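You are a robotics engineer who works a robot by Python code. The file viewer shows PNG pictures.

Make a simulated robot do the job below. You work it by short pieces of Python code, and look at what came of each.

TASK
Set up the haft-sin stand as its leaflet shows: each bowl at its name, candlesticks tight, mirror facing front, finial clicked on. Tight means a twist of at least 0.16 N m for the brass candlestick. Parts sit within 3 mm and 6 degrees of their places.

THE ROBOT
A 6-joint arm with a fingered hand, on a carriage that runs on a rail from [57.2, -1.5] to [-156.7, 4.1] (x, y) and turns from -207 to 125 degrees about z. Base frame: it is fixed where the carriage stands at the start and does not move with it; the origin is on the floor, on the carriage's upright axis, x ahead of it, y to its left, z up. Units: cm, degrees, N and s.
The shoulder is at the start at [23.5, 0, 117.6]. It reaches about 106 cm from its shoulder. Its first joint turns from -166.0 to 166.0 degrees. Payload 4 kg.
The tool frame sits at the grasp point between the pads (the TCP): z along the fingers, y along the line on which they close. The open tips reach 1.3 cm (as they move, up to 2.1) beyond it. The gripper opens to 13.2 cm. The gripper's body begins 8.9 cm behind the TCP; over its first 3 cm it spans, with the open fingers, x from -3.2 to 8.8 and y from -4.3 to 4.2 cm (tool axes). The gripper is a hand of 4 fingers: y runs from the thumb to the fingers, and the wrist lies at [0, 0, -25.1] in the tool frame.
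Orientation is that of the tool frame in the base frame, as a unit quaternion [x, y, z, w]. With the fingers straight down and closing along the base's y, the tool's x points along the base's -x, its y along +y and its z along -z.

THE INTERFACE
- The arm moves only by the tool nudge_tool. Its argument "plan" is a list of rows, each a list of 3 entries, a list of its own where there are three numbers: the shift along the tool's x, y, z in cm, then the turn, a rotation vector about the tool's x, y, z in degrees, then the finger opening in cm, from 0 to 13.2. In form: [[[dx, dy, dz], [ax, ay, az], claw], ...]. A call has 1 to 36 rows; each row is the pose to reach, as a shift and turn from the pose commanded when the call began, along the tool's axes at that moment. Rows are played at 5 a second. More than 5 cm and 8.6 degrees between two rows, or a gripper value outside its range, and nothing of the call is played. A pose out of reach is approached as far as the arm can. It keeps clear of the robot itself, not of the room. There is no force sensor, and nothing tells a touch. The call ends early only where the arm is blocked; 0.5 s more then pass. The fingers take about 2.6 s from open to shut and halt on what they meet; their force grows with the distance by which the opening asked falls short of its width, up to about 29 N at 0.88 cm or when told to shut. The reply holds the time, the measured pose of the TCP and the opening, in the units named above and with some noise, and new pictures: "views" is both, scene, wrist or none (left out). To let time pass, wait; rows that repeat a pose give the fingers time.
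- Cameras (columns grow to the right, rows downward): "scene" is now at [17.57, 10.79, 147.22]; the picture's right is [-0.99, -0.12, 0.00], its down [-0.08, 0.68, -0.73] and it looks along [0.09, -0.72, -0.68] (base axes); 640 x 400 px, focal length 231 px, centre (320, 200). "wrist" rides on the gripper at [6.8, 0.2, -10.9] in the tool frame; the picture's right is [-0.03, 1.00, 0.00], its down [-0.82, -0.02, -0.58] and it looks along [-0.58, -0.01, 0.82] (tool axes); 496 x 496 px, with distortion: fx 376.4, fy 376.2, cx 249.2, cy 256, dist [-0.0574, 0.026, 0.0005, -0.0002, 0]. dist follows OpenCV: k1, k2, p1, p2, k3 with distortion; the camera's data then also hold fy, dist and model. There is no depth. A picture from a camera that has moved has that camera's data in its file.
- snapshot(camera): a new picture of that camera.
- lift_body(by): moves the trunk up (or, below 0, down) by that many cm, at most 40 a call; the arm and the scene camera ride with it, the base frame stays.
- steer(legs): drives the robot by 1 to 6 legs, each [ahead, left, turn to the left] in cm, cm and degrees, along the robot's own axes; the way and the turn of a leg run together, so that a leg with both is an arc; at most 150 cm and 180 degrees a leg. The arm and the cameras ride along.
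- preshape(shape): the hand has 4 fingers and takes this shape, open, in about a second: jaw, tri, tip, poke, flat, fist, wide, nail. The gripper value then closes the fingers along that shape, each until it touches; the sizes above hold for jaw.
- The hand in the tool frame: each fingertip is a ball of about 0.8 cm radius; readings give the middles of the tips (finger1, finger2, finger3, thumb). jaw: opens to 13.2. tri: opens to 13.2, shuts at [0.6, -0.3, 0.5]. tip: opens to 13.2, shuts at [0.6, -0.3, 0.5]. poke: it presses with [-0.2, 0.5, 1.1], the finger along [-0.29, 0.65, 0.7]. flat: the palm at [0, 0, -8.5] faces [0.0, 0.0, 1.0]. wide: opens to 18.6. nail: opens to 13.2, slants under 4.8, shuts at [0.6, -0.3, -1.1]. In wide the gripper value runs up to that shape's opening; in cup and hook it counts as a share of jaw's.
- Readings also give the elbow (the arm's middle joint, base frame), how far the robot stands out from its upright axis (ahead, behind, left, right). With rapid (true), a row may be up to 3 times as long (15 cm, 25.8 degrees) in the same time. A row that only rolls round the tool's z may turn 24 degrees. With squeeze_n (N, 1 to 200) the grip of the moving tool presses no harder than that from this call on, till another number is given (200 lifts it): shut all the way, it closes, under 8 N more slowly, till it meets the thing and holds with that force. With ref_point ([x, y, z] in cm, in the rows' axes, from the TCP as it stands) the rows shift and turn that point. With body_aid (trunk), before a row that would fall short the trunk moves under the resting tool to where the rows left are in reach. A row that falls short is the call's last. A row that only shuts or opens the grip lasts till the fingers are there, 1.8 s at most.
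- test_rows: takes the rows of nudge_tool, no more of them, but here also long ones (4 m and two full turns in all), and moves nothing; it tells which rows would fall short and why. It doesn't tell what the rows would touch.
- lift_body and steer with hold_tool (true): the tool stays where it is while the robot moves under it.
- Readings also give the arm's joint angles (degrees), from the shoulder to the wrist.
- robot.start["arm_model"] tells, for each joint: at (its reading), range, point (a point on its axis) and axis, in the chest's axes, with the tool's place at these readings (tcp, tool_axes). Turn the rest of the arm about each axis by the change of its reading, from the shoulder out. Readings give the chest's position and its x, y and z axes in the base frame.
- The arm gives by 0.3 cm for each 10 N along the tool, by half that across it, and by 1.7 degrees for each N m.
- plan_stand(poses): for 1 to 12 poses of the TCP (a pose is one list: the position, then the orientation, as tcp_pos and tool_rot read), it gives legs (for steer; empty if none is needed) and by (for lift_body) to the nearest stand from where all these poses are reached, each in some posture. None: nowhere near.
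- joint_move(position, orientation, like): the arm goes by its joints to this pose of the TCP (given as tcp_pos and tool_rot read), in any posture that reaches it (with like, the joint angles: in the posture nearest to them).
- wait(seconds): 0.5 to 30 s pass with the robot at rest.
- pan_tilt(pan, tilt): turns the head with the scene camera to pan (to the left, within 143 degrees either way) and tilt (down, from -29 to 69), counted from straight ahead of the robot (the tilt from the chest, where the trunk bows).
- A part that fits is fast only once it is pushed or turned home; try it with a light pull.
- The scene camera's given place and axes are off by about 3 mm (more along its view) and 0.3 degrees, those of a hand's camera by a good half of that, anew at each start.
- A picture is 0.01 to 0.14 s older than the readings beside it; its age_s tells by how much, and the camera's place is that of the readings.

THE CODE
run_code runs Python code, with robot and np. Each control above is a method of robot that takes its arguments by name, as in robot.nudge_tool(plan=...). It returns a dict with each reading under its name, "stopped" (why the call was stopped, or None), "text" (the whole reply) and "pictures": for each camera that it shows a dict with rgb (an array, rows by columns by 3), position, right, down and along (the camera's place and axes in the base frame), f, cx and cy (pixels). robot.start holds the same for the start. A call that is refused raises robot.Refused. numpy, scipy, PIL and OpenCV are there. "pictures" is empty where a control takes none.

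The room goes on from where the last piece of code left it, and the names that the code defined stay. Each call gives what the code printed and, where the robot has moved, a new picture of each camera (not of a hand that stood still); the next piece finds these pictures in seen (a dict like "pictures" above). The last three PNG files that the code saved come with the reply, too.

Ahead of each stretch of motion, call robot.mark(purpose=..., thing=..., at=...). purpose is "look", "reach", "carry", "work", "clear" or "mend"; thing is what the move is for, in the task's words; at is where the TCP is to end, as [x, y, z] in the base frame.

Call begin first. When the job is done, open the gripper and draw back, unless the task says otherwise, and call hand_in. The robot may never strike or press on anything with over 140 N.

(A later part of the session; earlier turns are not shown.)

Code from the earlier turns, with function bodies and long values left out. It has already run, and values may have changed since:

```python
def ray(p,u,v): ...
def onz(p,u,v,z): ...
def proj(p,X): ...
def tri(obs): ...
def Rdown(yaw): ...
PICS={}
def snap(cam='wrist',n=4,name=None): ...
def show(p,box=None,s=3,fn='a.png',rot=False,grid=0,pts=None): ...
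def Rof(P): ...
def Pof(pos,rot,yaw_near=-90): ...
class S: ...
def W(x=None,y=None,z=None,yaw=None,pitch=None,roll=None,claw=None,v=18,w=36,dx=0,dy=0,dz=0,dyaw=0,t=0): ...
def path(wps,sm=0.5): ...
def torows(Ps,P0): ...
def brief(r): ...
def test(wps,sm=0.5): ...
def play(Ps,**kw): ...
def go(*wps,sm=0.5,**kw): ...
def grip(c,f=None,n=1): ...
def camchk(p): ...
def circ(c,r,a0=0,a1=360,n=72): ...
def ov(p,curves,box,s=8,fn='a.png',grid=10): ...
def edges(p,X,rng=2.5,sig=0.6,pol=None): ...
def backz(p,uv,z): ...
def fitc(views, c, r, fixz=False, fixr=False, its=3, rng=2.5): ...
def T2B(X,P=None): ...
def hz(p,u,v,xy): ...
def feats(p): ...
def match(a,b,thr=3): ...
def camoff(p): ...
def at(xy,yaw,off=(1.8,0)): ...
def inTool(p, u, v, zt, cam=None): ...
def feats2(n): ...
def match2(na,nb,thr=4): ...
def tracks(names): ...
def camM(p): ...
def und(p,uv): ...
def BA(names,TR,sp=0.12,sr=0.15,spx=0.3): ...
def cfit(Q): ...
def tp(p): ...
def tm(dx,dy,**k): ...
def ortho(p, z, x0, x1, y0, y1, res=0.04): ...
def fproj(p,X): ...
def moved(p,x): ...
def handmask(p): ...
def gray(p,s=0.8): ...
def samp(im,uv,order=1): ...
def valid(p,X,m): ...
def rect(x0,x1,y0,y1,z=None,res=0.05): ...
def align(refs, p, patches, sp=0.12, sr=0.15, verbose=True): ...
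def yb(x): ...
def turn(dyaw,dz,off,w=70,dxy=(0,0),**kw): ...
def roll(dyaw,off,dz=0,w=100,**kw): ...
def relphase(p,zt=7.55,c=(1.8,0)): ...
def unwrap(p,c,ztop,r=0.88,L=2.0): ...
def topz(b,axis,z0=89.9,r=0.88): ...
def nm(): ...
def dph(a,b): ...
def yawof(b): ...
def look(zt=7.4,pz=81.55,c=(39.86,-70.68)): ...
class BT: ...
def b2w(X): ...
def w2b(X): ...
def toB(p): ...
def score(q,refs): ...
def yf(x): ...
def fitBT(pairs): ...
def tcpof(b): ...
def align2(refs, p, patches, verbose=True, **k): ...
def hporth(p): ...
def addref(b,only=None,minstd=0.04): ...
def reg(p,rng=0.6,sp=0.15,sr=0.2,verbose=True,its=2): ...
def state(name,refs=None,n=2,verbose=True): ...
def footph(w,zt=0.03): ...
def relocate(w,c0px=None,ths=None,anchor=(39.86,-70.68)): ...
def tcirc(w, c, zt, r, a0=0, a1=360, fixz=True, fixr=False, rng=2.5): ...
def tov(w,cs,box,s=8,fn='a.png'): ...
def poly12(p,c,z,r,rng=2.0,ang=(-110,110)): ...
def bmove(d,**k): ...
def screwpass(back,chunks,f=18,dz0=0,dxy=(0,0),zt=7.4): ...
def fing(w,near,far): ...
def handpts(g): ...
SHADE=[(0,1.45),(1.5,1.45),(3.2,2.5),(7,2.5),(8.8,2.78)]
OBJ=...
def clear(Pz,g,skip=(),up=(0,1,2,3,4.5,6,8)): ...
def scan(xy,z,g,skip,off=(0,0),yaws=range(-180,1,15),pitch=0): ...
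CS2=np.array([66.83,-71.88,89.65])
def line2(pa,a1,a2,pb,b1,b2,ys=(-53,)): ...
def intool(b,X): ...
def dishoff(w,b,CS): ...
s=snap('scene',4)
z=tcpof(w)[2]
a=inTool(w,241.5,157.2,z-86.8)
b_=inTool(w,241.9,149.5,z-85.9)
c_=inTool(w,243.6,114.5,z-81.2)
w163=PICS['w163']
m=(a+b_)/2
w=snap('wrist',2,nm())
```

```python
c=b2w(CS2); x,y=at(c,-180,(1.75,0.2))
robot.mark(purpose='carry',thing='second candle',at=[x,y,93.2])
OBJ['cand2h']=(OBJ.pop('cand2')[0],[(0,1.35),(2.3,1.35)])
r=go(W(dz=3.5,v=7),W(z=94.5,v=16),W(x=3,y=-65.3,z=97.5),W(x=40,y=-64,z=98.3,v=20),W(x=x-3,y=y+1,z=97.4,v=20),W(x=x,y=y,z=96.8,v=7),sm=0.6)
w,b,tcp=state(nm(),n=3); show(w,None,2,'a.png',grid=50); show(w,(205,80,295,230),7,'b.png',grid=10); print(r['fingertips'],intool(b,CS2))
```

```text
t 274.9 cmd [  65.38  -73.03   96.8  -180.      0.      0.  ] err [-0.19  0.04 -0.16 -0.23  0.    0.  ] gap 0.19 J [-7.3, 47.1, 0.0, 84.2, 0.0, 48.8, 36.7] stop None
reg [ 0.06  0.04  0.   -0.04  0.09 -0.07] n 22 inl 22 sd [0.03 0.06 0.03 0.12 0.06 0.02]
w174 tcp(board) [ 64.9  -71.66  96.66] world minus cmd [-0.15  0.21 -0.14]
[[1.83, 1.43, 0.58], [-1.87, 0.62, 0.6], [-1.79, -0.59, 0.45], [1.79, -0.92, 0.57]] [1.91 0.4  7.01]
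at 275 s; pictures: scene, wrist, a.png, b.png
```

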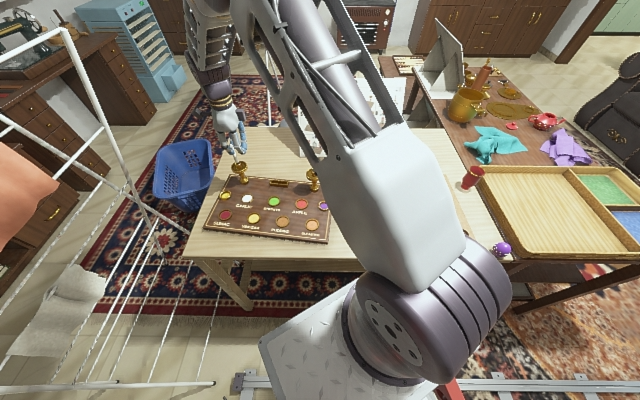

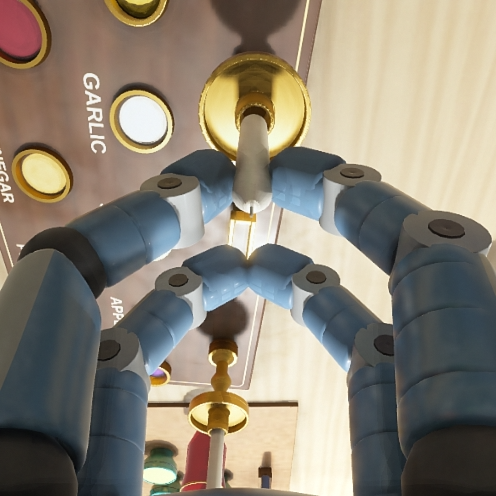

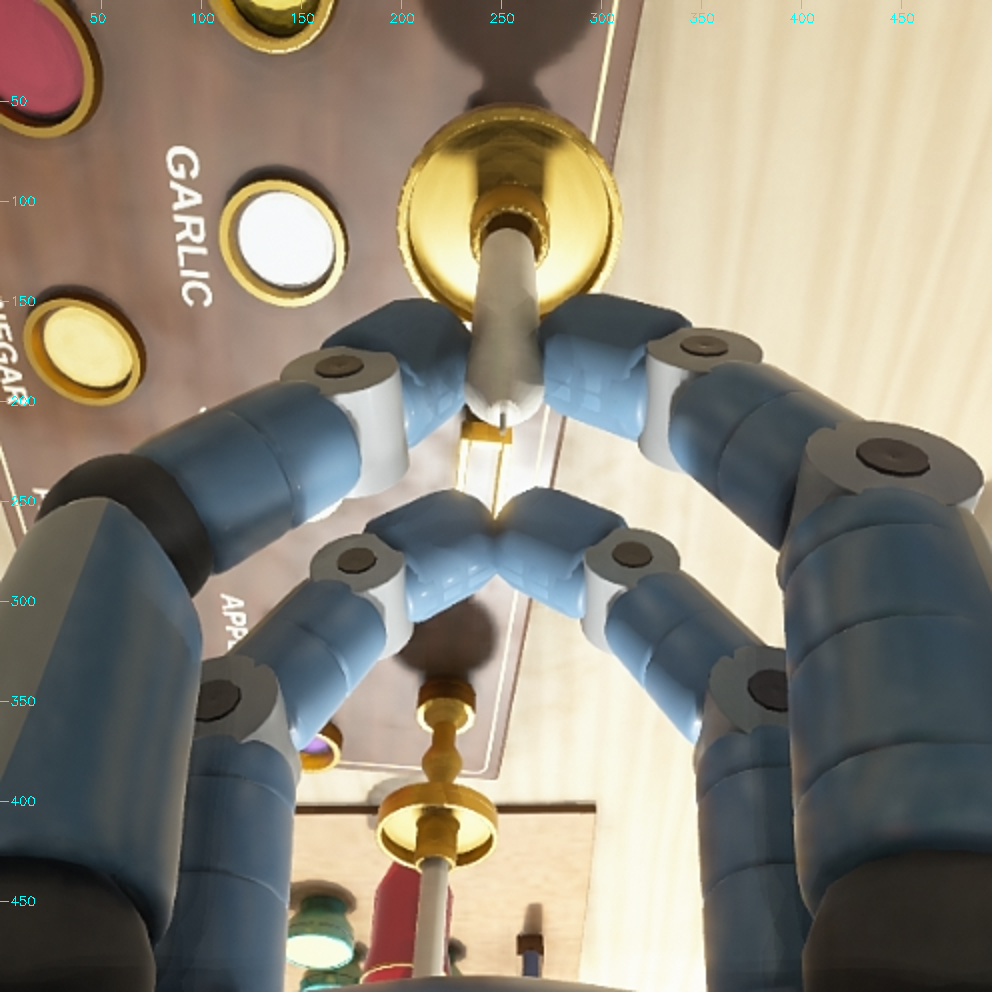

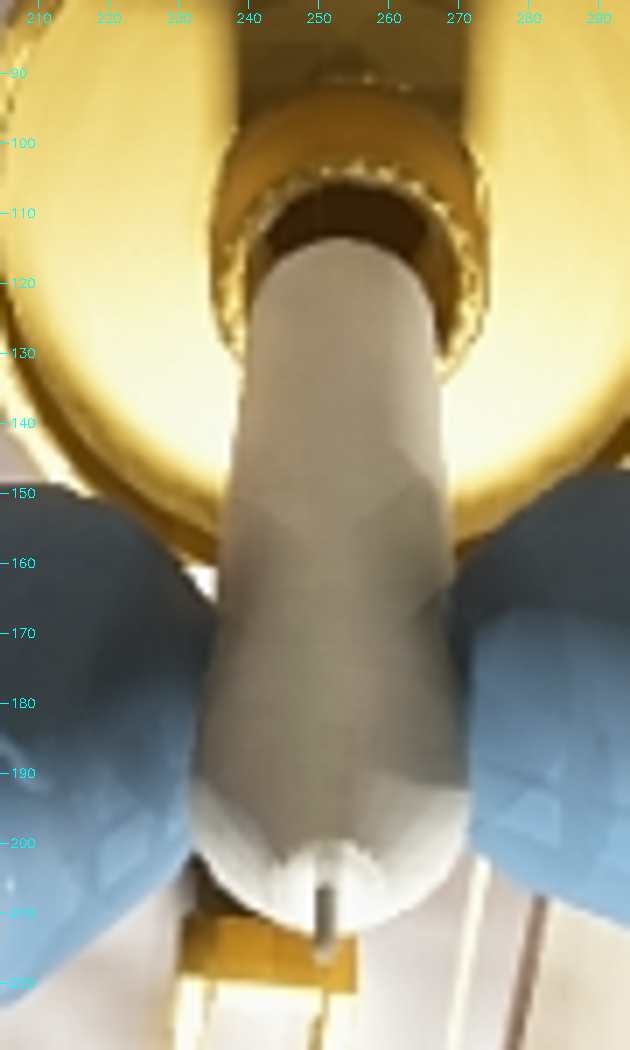

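```python
zt=7.01
so=tcirc(w,(1.88,0.36),zt,0.74,-100,100,rng=2)
ca=tcirc(w,(1.85,0.3),6.15,0.6,-95,95,rng=2)
print(so,ca)
tov(w,[so,ca],(220,85,285,150),12,'a.png')
```

```text
circle [ 1.88 -0.39 -7.01  0.73] mad 0.009 n [72]
circle [ 1.85 -0.29 -6.15  0.61] mad 0.005 n [70]
[1.88 0.39 7.01 0.73] [1.85 0.29 6.15 0.61]
at 275 s; pictures: a.png
```

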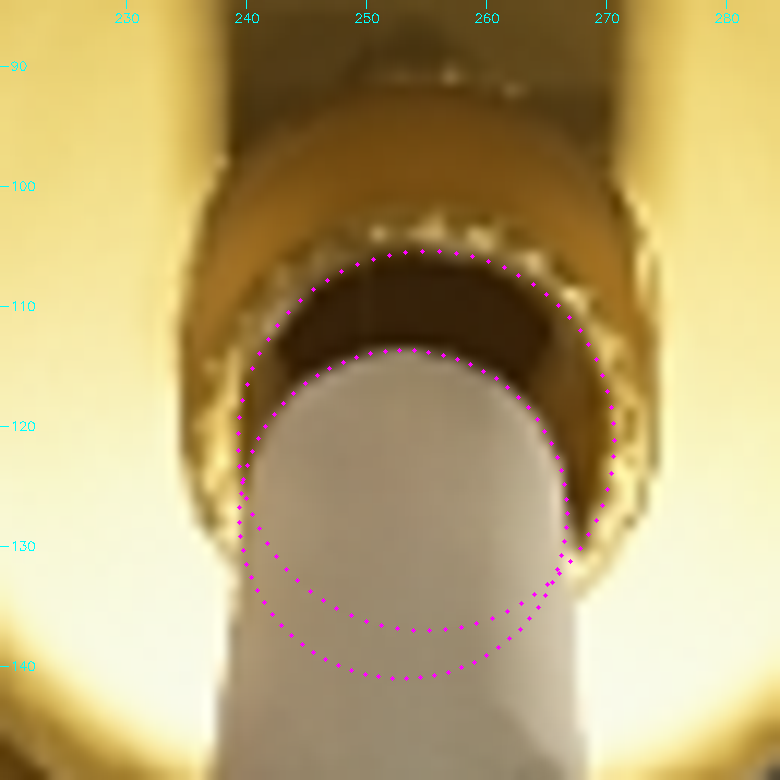

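```python
r=go(tm(0.0,0.09,dz=-0.5,v=2),W(z=94.8,v=2.5),sm=0.4)
w=snap('wrist',3,nm()); zt=tcpof(w)[2]-89.65; print(tcpof(w),zt,r['fingertips'])
show(w,(205,90,295,240),7,'a.png',grid=10)
```

```text
t 276.7 cmd [  65.38  -73.12   94.8  -180.      0.      0.  ] err [-0.2  -0.07 -0.19 -0.23  0.    0.  ] gap 0.19 J [-7.2, 49.0, 0.0, 83.9, 0.1, 47.2, 36.5] stop None
[ 65.16 -73.11  94.7 ] 5.046781775310734 [[1.83, 1.43, 0.58], [-1.87, 0.62, 0.6], [-1.79, -0.59, 0.45], [1.79, -0.92, 0.57]]
at 277 s; pictures: scene, wrist, a.png
```

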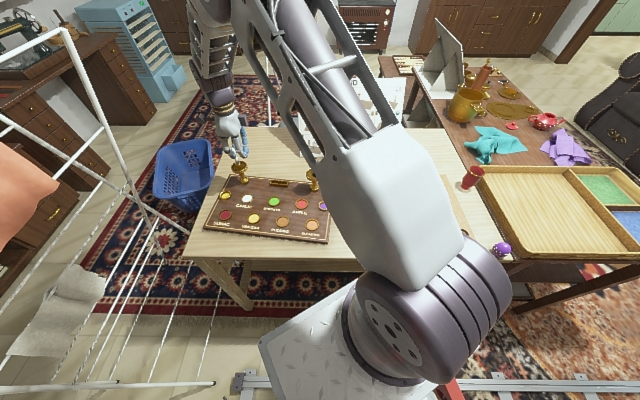

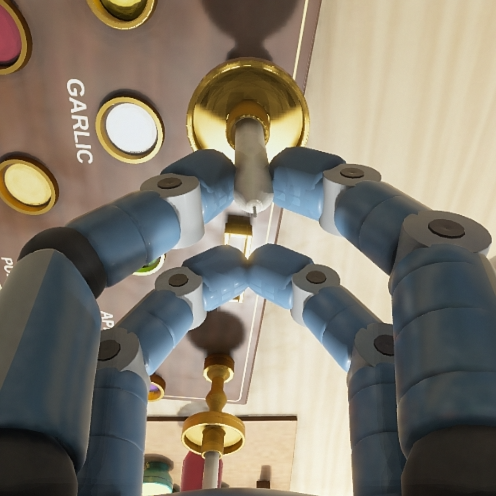

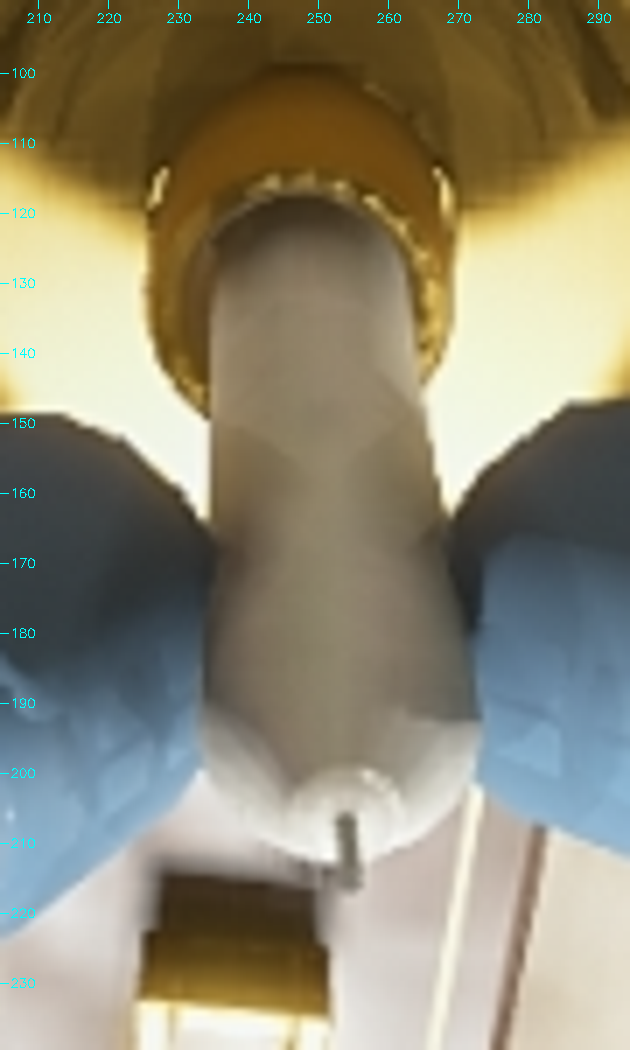

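```python
r=go(tm(0.04,-0.17,dz=-0.6,v=2),W(z=93.1,v=2),sm=0.3)
w=snap('wrist',3,nm()); zt=tcpof(w)[2]-89.65; print(tcpof(w),zt,r['fingertips'])
show(w,(205,90,295,240),7,'a.png',grid=10)
```

```text
t 278.2 cmd [  65.42  -72.95   93.1  -180.      0.      0.  ] err [-0.25 -0.12  0.24 -0.34 -0.34 -0.11] gap 0.22 J [-7.3, 49.7, 0.0, 84.7, 0.2, 45.3, 36.5] stop None
[ 65.17 -72.88  93.35] 3.701402872021518 [[1.83, 1.43, 0.58], [-1.87, 0.62, 0.6], [-1.79, -0.59, 0.45], [1.79, -0.92, 0.57]]
at 278 s; pictures: scene, wrist, a.png
```

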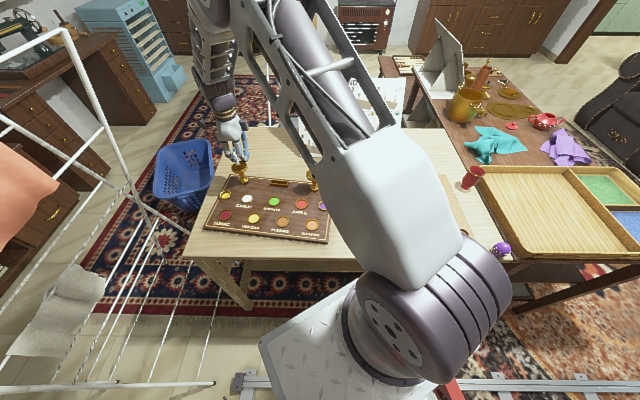

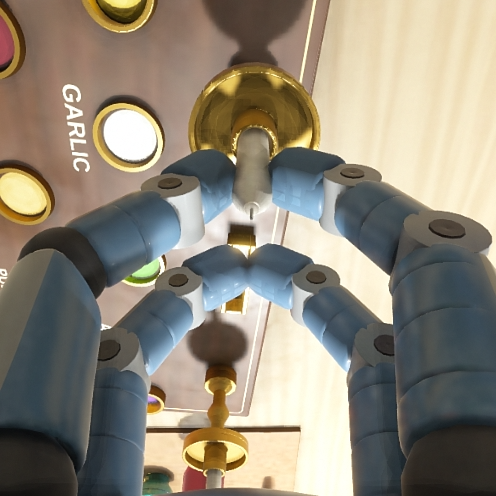

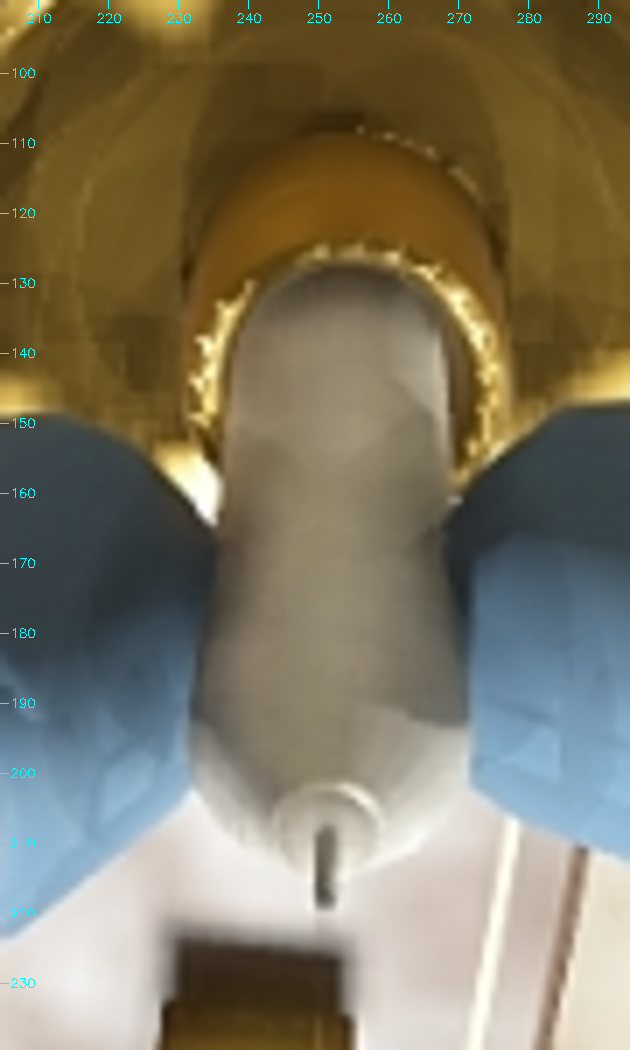

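```python
print(SHADE)
robot.mark(purpose='clear',thing='second candle',at=[63,-72,97.6])
r=go(W(dz=0.25,claw=3.2,t=0.7),sm=0.1)
robot.mark(purpose='reach',thing='red shade',at=[23.9,-65.95,86.3])
r=go(W(dz=2.5,v=10),W(x=61,y=-72,z=98.5,v=16),W(x=38,y=-66.5,z=99,claw=6,v=20),W(x=26,y=-66,z=94.5,claw=7,v=18),W(x=23.9,y=-65.95,z=90.8,v=9),sm=0.6)
w=snap('wrist',3,nm()); show(w,None,2,'a.png',grid=50); print(tcpof(w))
s=snap('scene',4); show(s,(215,135,345,200),8,'c.png',grid=10)
```

```text
[(0, 1.45), (1.5, 1.45), (3.2, 2.5), (7, 2.5), (8.8, 2.78)]
t 280.4 cmd [  65.42  -72.95   93.35 -180.      0.      0.  ] err [-0.15  0.17 -0.28 -0.23  0.11 -0.  ] gap 3.25 J [-7.4, 50.0, 0.0, 84.5, 0.0, 45.5, 36.8] stop None
t 284.4 cmd [  23.9   -65.95   90.8  -180.      0.      0.  ] err [-0.07 -0.07 -0.1  -0.23  0.    0.  ] gap 6.92 J [32.9, 35.8, 0.0, 123.5, 0.2, 20.7, -3.7] stop None
[ 23.86 -65.62  90.79]
at 284 s; pictures: scene, wrist, a.png, c.png
```

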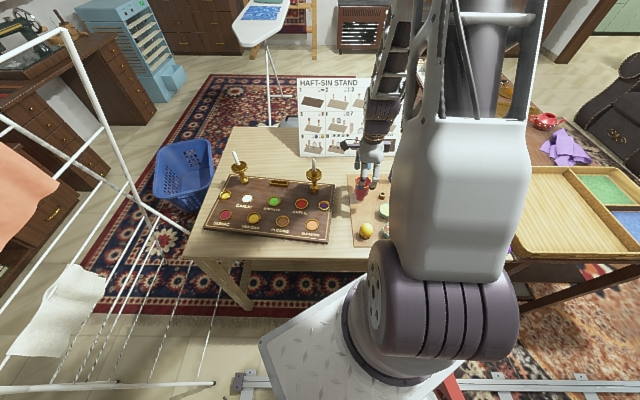

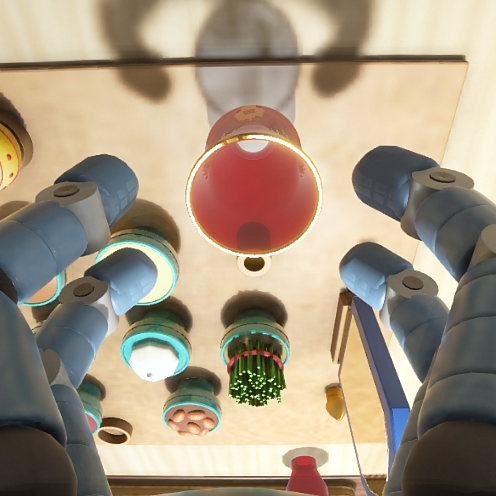

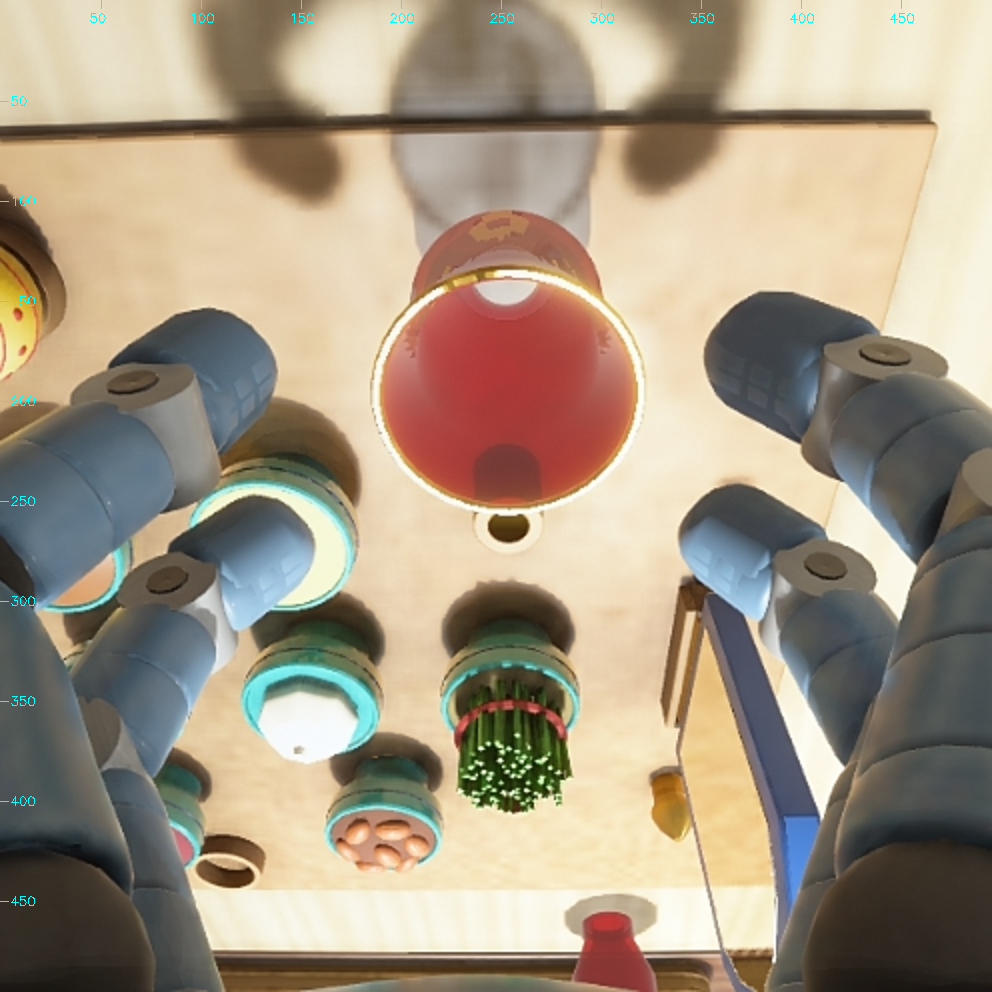

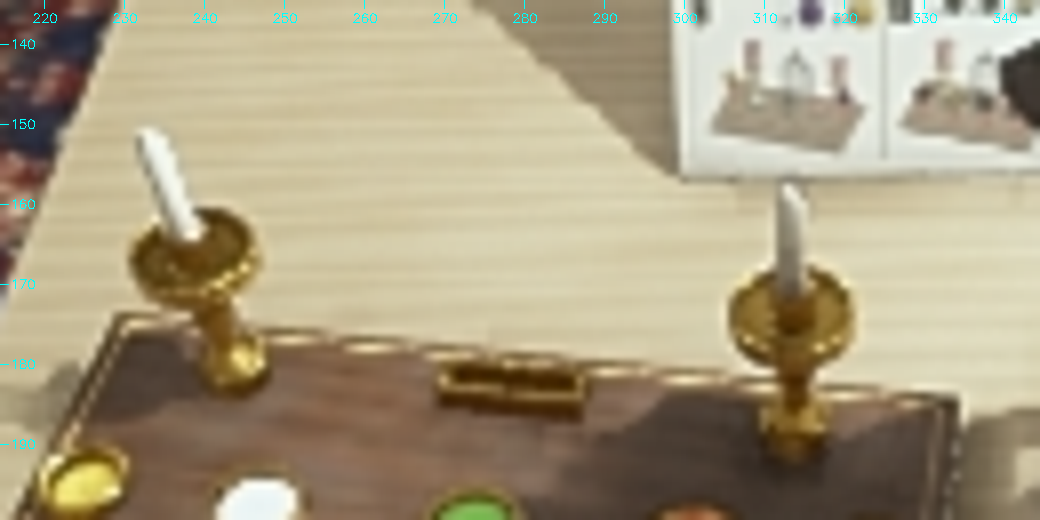

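```python
zt=90.75-87.7
rim=tcirc(w,(0.0,0.3),zt,2.72,0,360,rng=3); print(rim)
show(w,(170,90,340,280),6,'a.png',grid=10)
print(inTool(w,252,152,11.85),inTool(w,236,139,11.85),inTool(w,268,139,11.85))
tov(w,[rim,[rim[0],rim[1],11.85,1.05],[rim[0],rim[1],10.3,1.3]],(170,90,340,280),6,'b.png')
```

```text
circle [-0.17 -0.26 -3.05  2.73] mad 0.017 n [50]
[-0.17  0.26  3.05  2.72]
[-1.32  0.21 11.85] [-0.48 -0.75 11.85] [-0.53  1.2  11.85]
at 284 s; pictures: a.png, b.png
```

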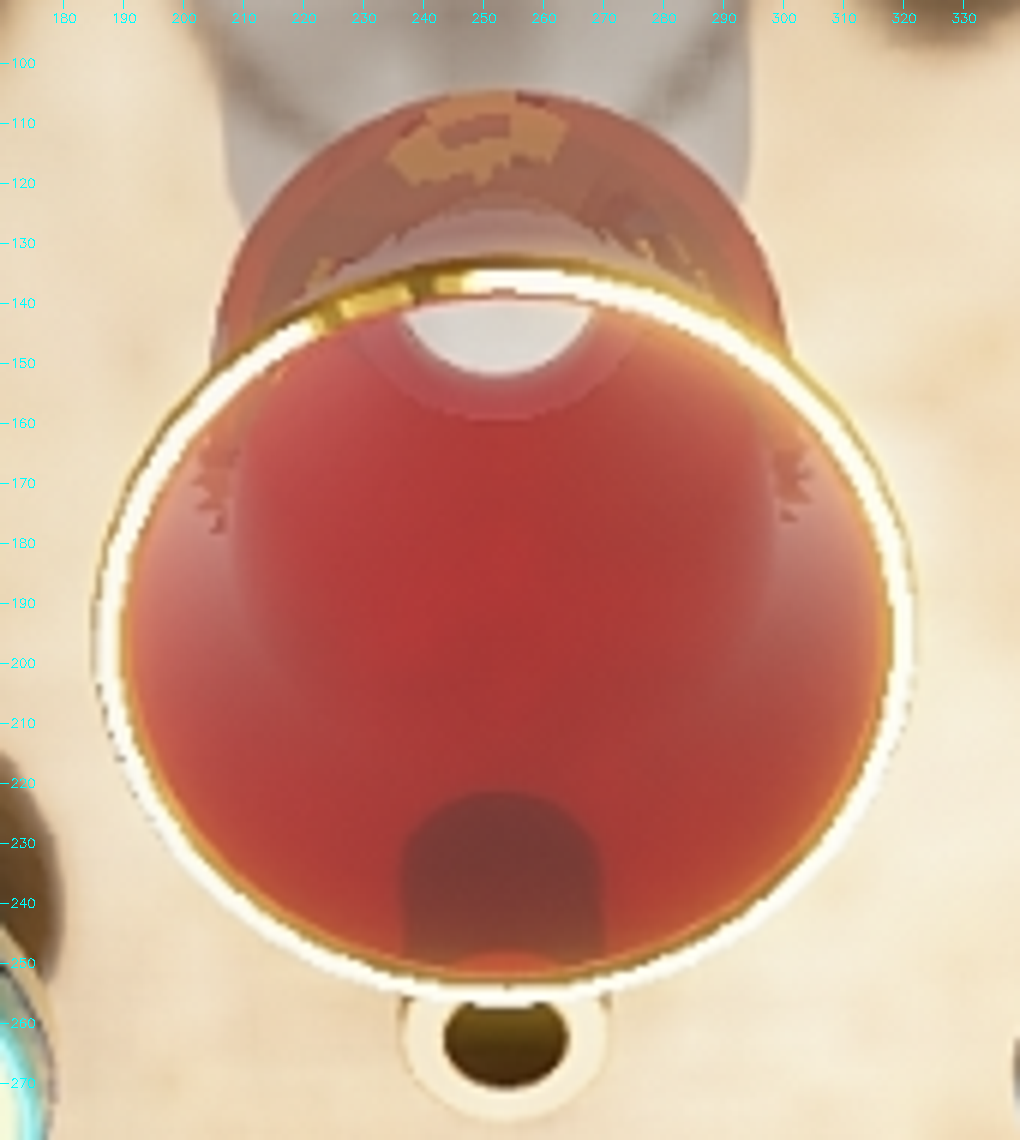

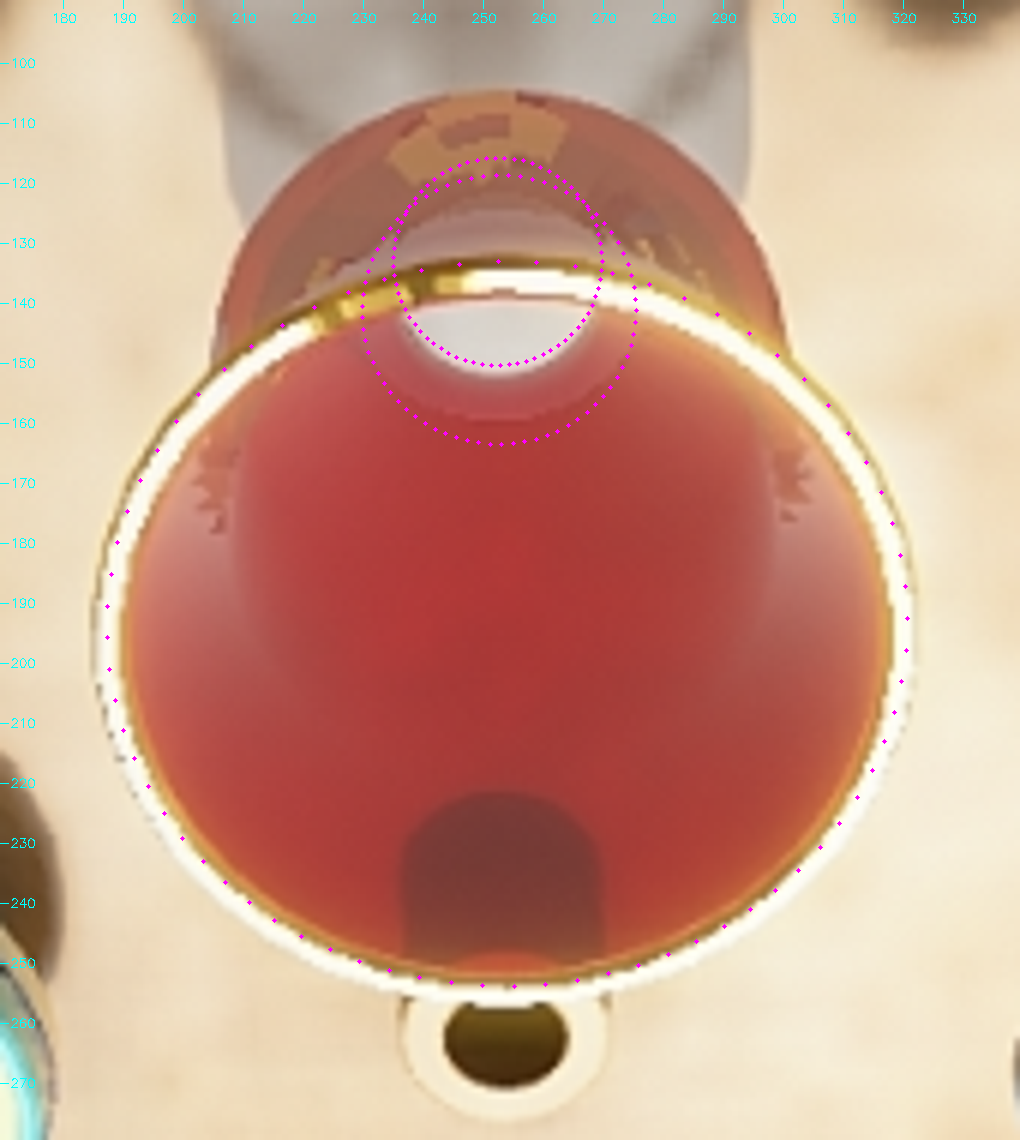

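```python
L=np.array([28,-93,90.])
c=[]
for k,p in PICS.items():
    try:
        d=L-np.array(p['position']); 
        if d@np.array(p['along'])<=0: continue
        uv=proj(p,L[None])[0]; H_,W_=p['rgb'].shape[:2]
        if 0<uv[0]<W_ and 0<uv[1]<H_ and H_==496: c.append((round(np.linalg.norm(d),1),k,uv.round()))
    except Exception as e: print(k,e)
print(sorted(c,key=lambda t:t[0])[:30]); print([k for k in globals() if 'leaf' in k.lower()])
import os; print(os.listdir('.'))
```

```text
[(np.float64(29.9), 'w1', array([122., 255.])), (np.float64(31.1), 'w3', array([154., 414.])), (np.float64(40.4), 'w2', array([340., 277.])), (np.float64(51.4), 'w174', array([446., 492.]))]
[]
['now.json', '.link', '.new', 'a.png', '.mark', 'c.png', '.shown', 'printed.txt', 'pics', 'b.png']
at 284 s; pictures: none, as the robot has not moved
```

```python
show(PICS['w1'],None,2,'a.png',rot=True); show(PICS['w2'],None,2,'b.png',rot=True); show(PICS['w3'],None,2,'c.png',rot=True)
```

```text
at 284 s; pictures: a.png, b.png, c.png
```

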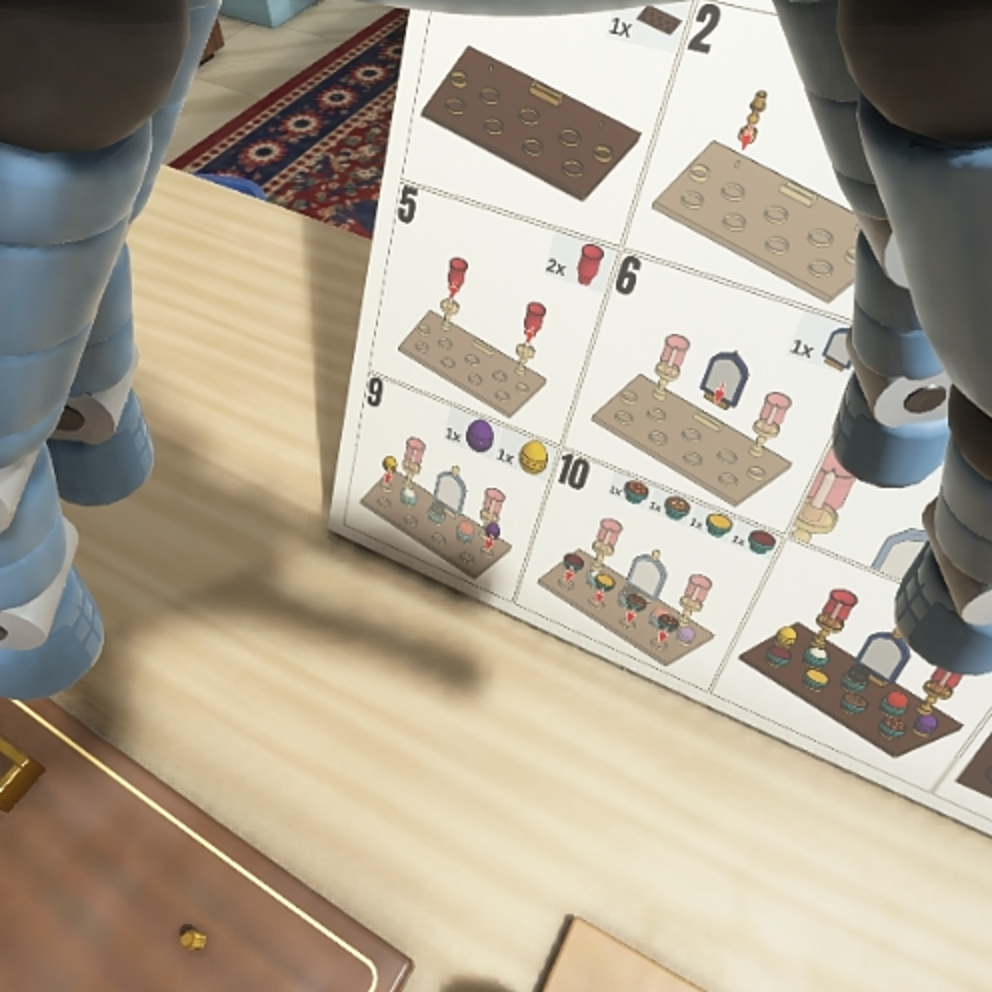

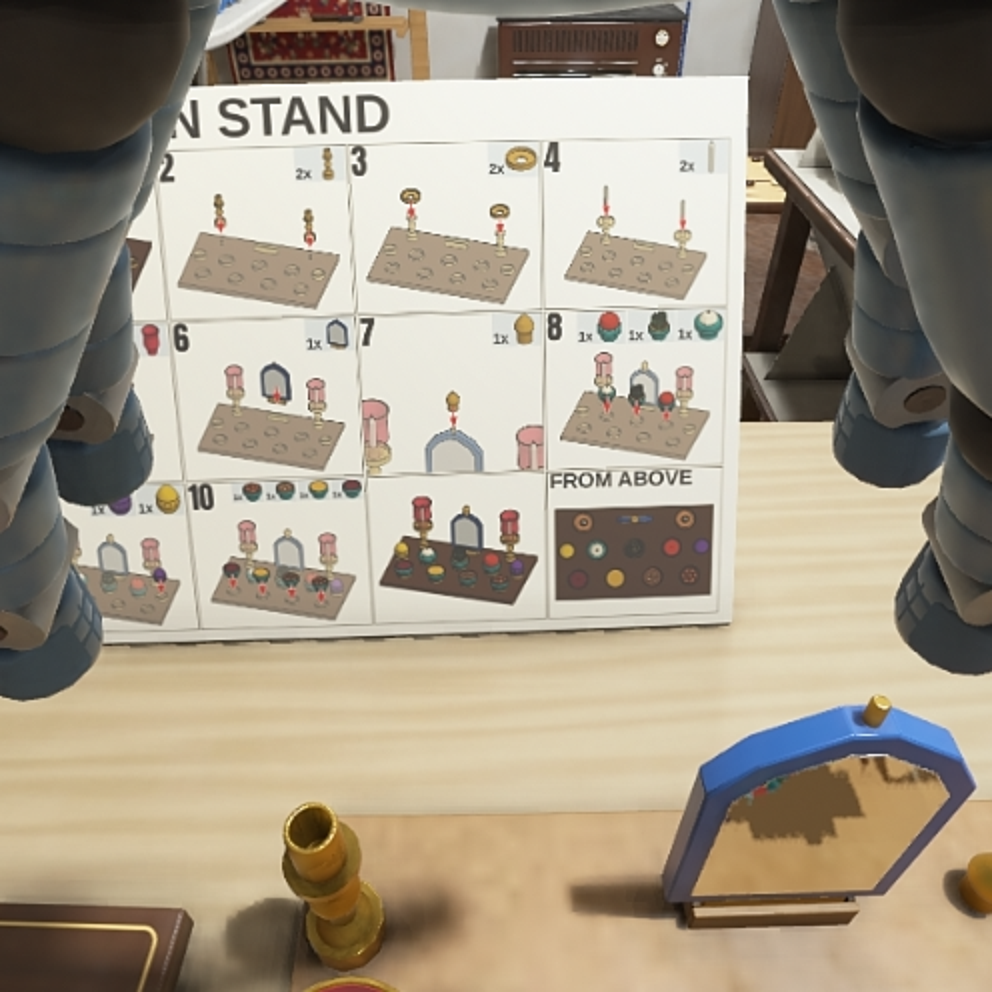

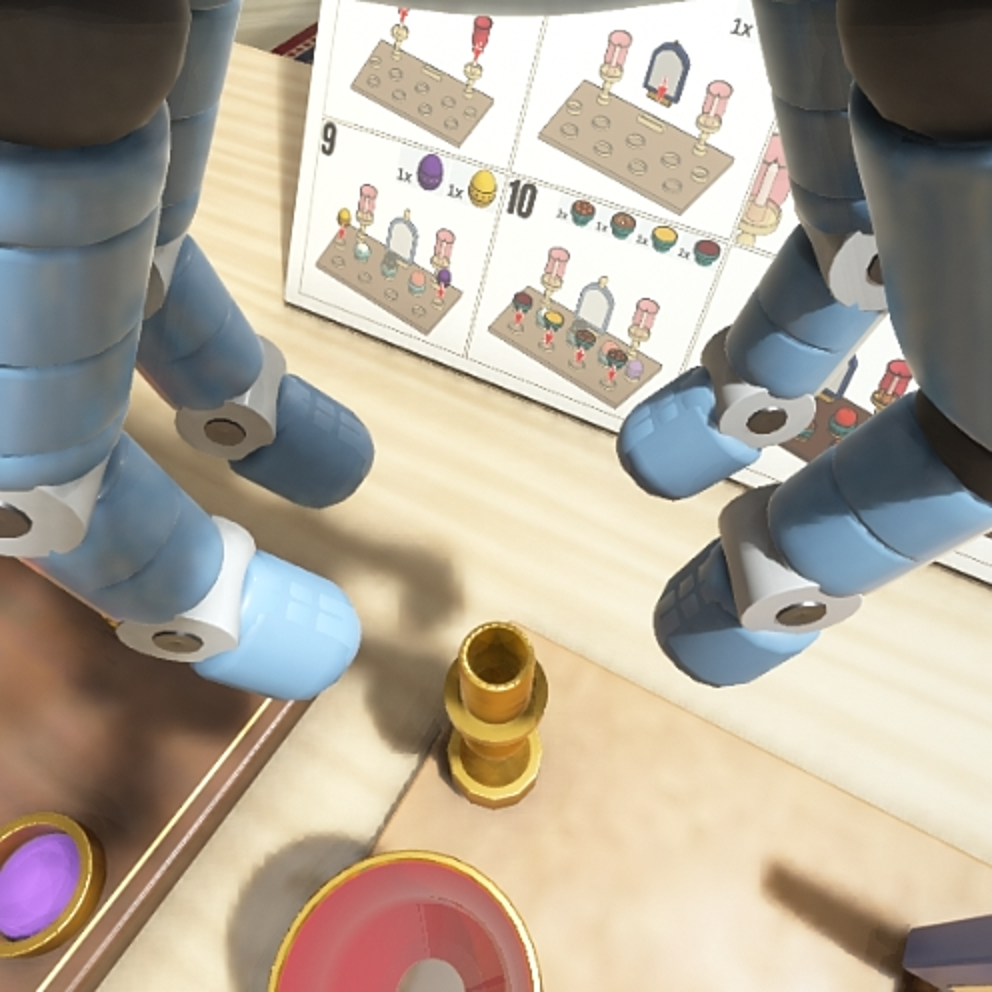

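```python
r=go(tm(-0.24,0.22,dz=-1.5,v=5),W(z=86.1,claw=6.0,v=6),sm=0.4)
w=snap('wrist',2,nm()); zt=tcpof(w)[2]-87.7
rim=tcirc(w,(0.0,0.0),zt,2.72,0,360,rng=4); print(rim,zt); tov(w,[rim],(100,100,400,400),3,'a.png')
```

```text
t 286.2 cmd [  23.66  -66.17   86.1  -180.      0.      0.  ] err [-0.13 -0.04 -0.04 -0.23  0.11 -0.  ] gap 5.91 J [33.3, 42.2, 0.0, 122.1, 0.2, 15.6, -4.0] stop None
circle [0.03 0.1  1.59 2.75] mad 0.013 n [54]
[ 0.03 -0.1  -1.59  2.75] -1.5928840299926605
at 286 s; pictures: scene, wrist, a.png
```

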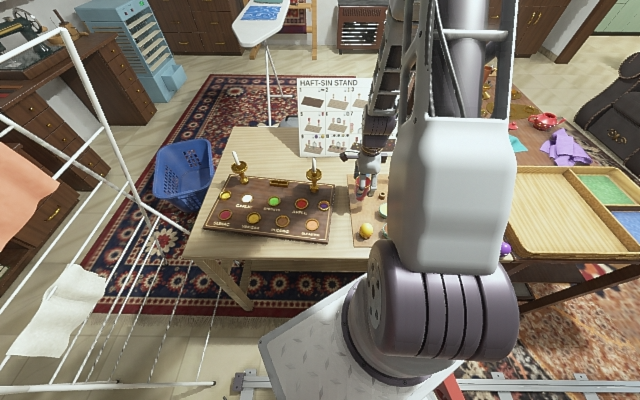

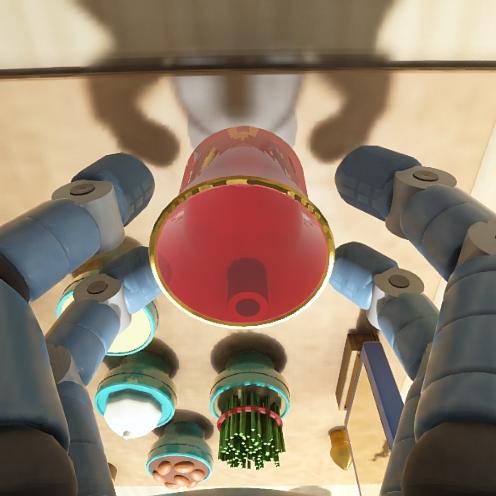

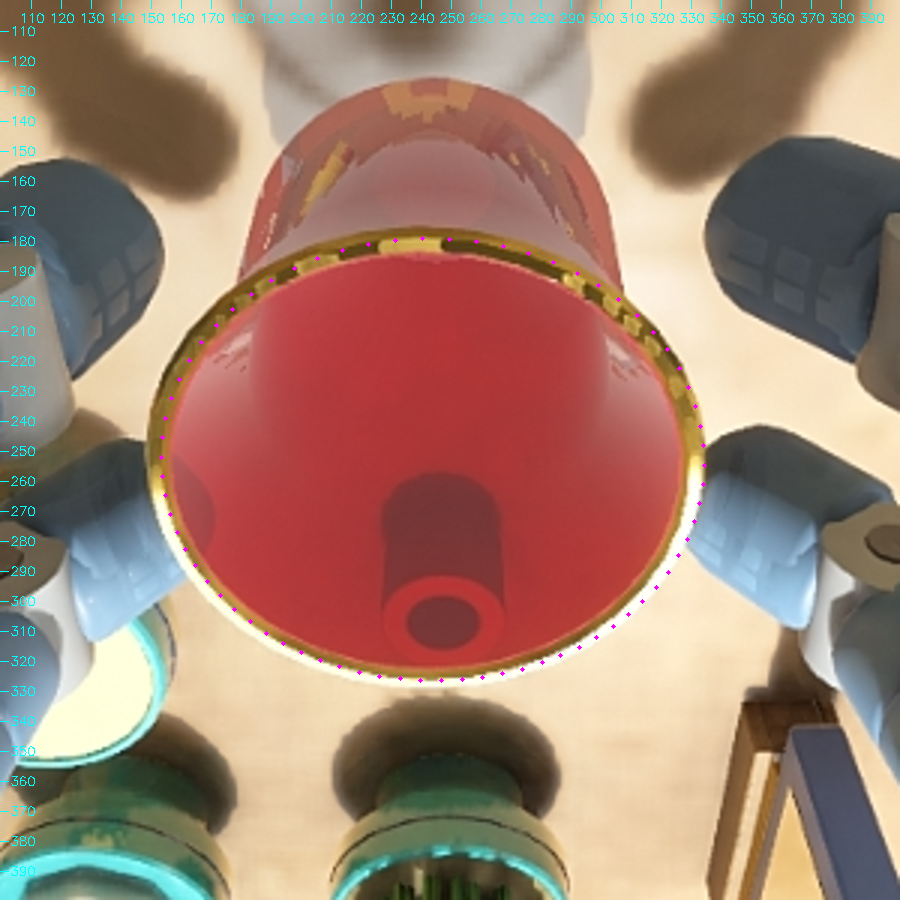

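```python
d=Rof(S.P).apply([0.03,-0.12,0]); P1=S.P+np.r_[d,0,0,0]
r=play(np.array([np.r_[P1,5.0]]+[np.r_[P1,0]]*5),squeeze_n=6); print(r['fingertips'])
w=snap('wrist',3,nm()); zt=tcpof(w)[2]-87.7
rim=tcirc(w,(0.0,0.0),zt,2.82,0,360,rng=3); print(rim,zt); tov(w,[rim],(130,110,360,340),4,'a.png'); wS0=w
```

```text
t 288.2 cmd [  23.69  -66.05   86.1  -180.      0.      0.  ] err [-0.13 -0.09 -0.11 -0.23  0.11 -0.  ] gap 2.84 J [33.3, 42.1, 0.0, 122.5, 0.2, 15.4, -4.1] stop None
[[1.8, 2.46, 0.61], [-1.76, 2.41, 0.55], [-1.81, -2.07, 0.51], [1.98, -2.2, 0.63]]
circle [ 0.04 -0.1   1.76  2.8 ] mad 0.01 n [62]
[ 0.04  0.1  -1.76  2.8 ] -1.7620745062413192
at 288 s; pictures: scene, wrist, a.png
```

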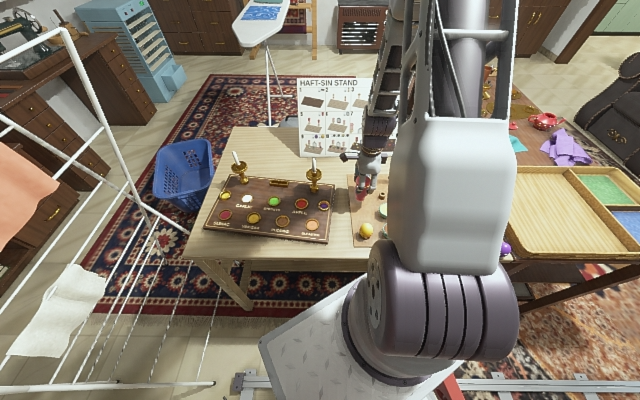

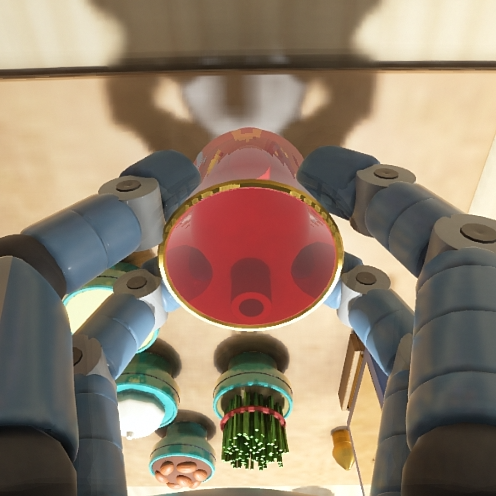

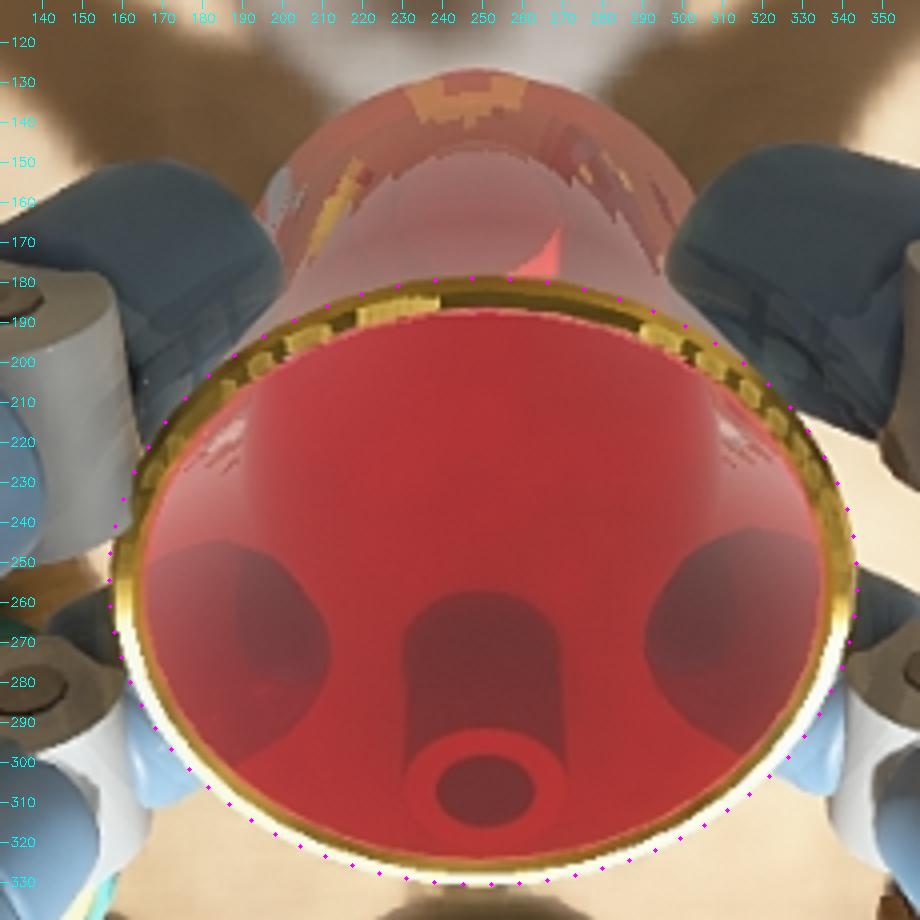

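```python
c=b2w(CS2); x,y=at(c,-180,(0.0,0.1))
robot.mark(purpose='carry',thing='red shade',at=[x,y,94.7])
OBJ.pop('shade1')
r=go(W(dz=3,v=8),W(x=25,z=97,v=18),W(x=33,y=-65,z=103.8,v=18),W(x=x-3,y=y+0.8,z=104.2,v=20),W(x=x+0.15,y=y,z=103.6,v=7),sm=0.6)
w,b,tcp=state(nm(),n=3); show(w,None,2,'a.png',grid=50); show(w,(185,80,315,230),7,'b.png',grid=10); print(r['fingertips'],intool(b,CS2))
s=snap('scene',4); show(s,(205,115,275,190),12,'c.png',grid=10)
```

```text
t 292.7 cmd [  67.28  -73.13  103.6  -180.      0.      0.  ] err [ 0.09 -0.04 -0.07 -0.34  0.11 -0.  ] gap 2.93 J [-8.7, 43.8, 0.0, 78.6, 0.0, 57.7, 38.1] stop None
reg [-0.01 -0.02  0.    0.09  0.11 -0.04] n 43 inl 43 sd [0.07 0.07 0.04 0.11 0.11 0.03]
w180 tcp(board) [ 67.03 -71.68 103.58] world minus cmd [ 0.07  0.08 -0.02]
[[1.82, 2.42, 0.49], [-1.72, 2.35, 0.48], [-1.81, -2.07, 0.51], [1.9, -2.06, 0.46]] [-0.17  0.2  13.94]
at 293 s; pictures: scene, wrist, a.png, b.png, c.png
```

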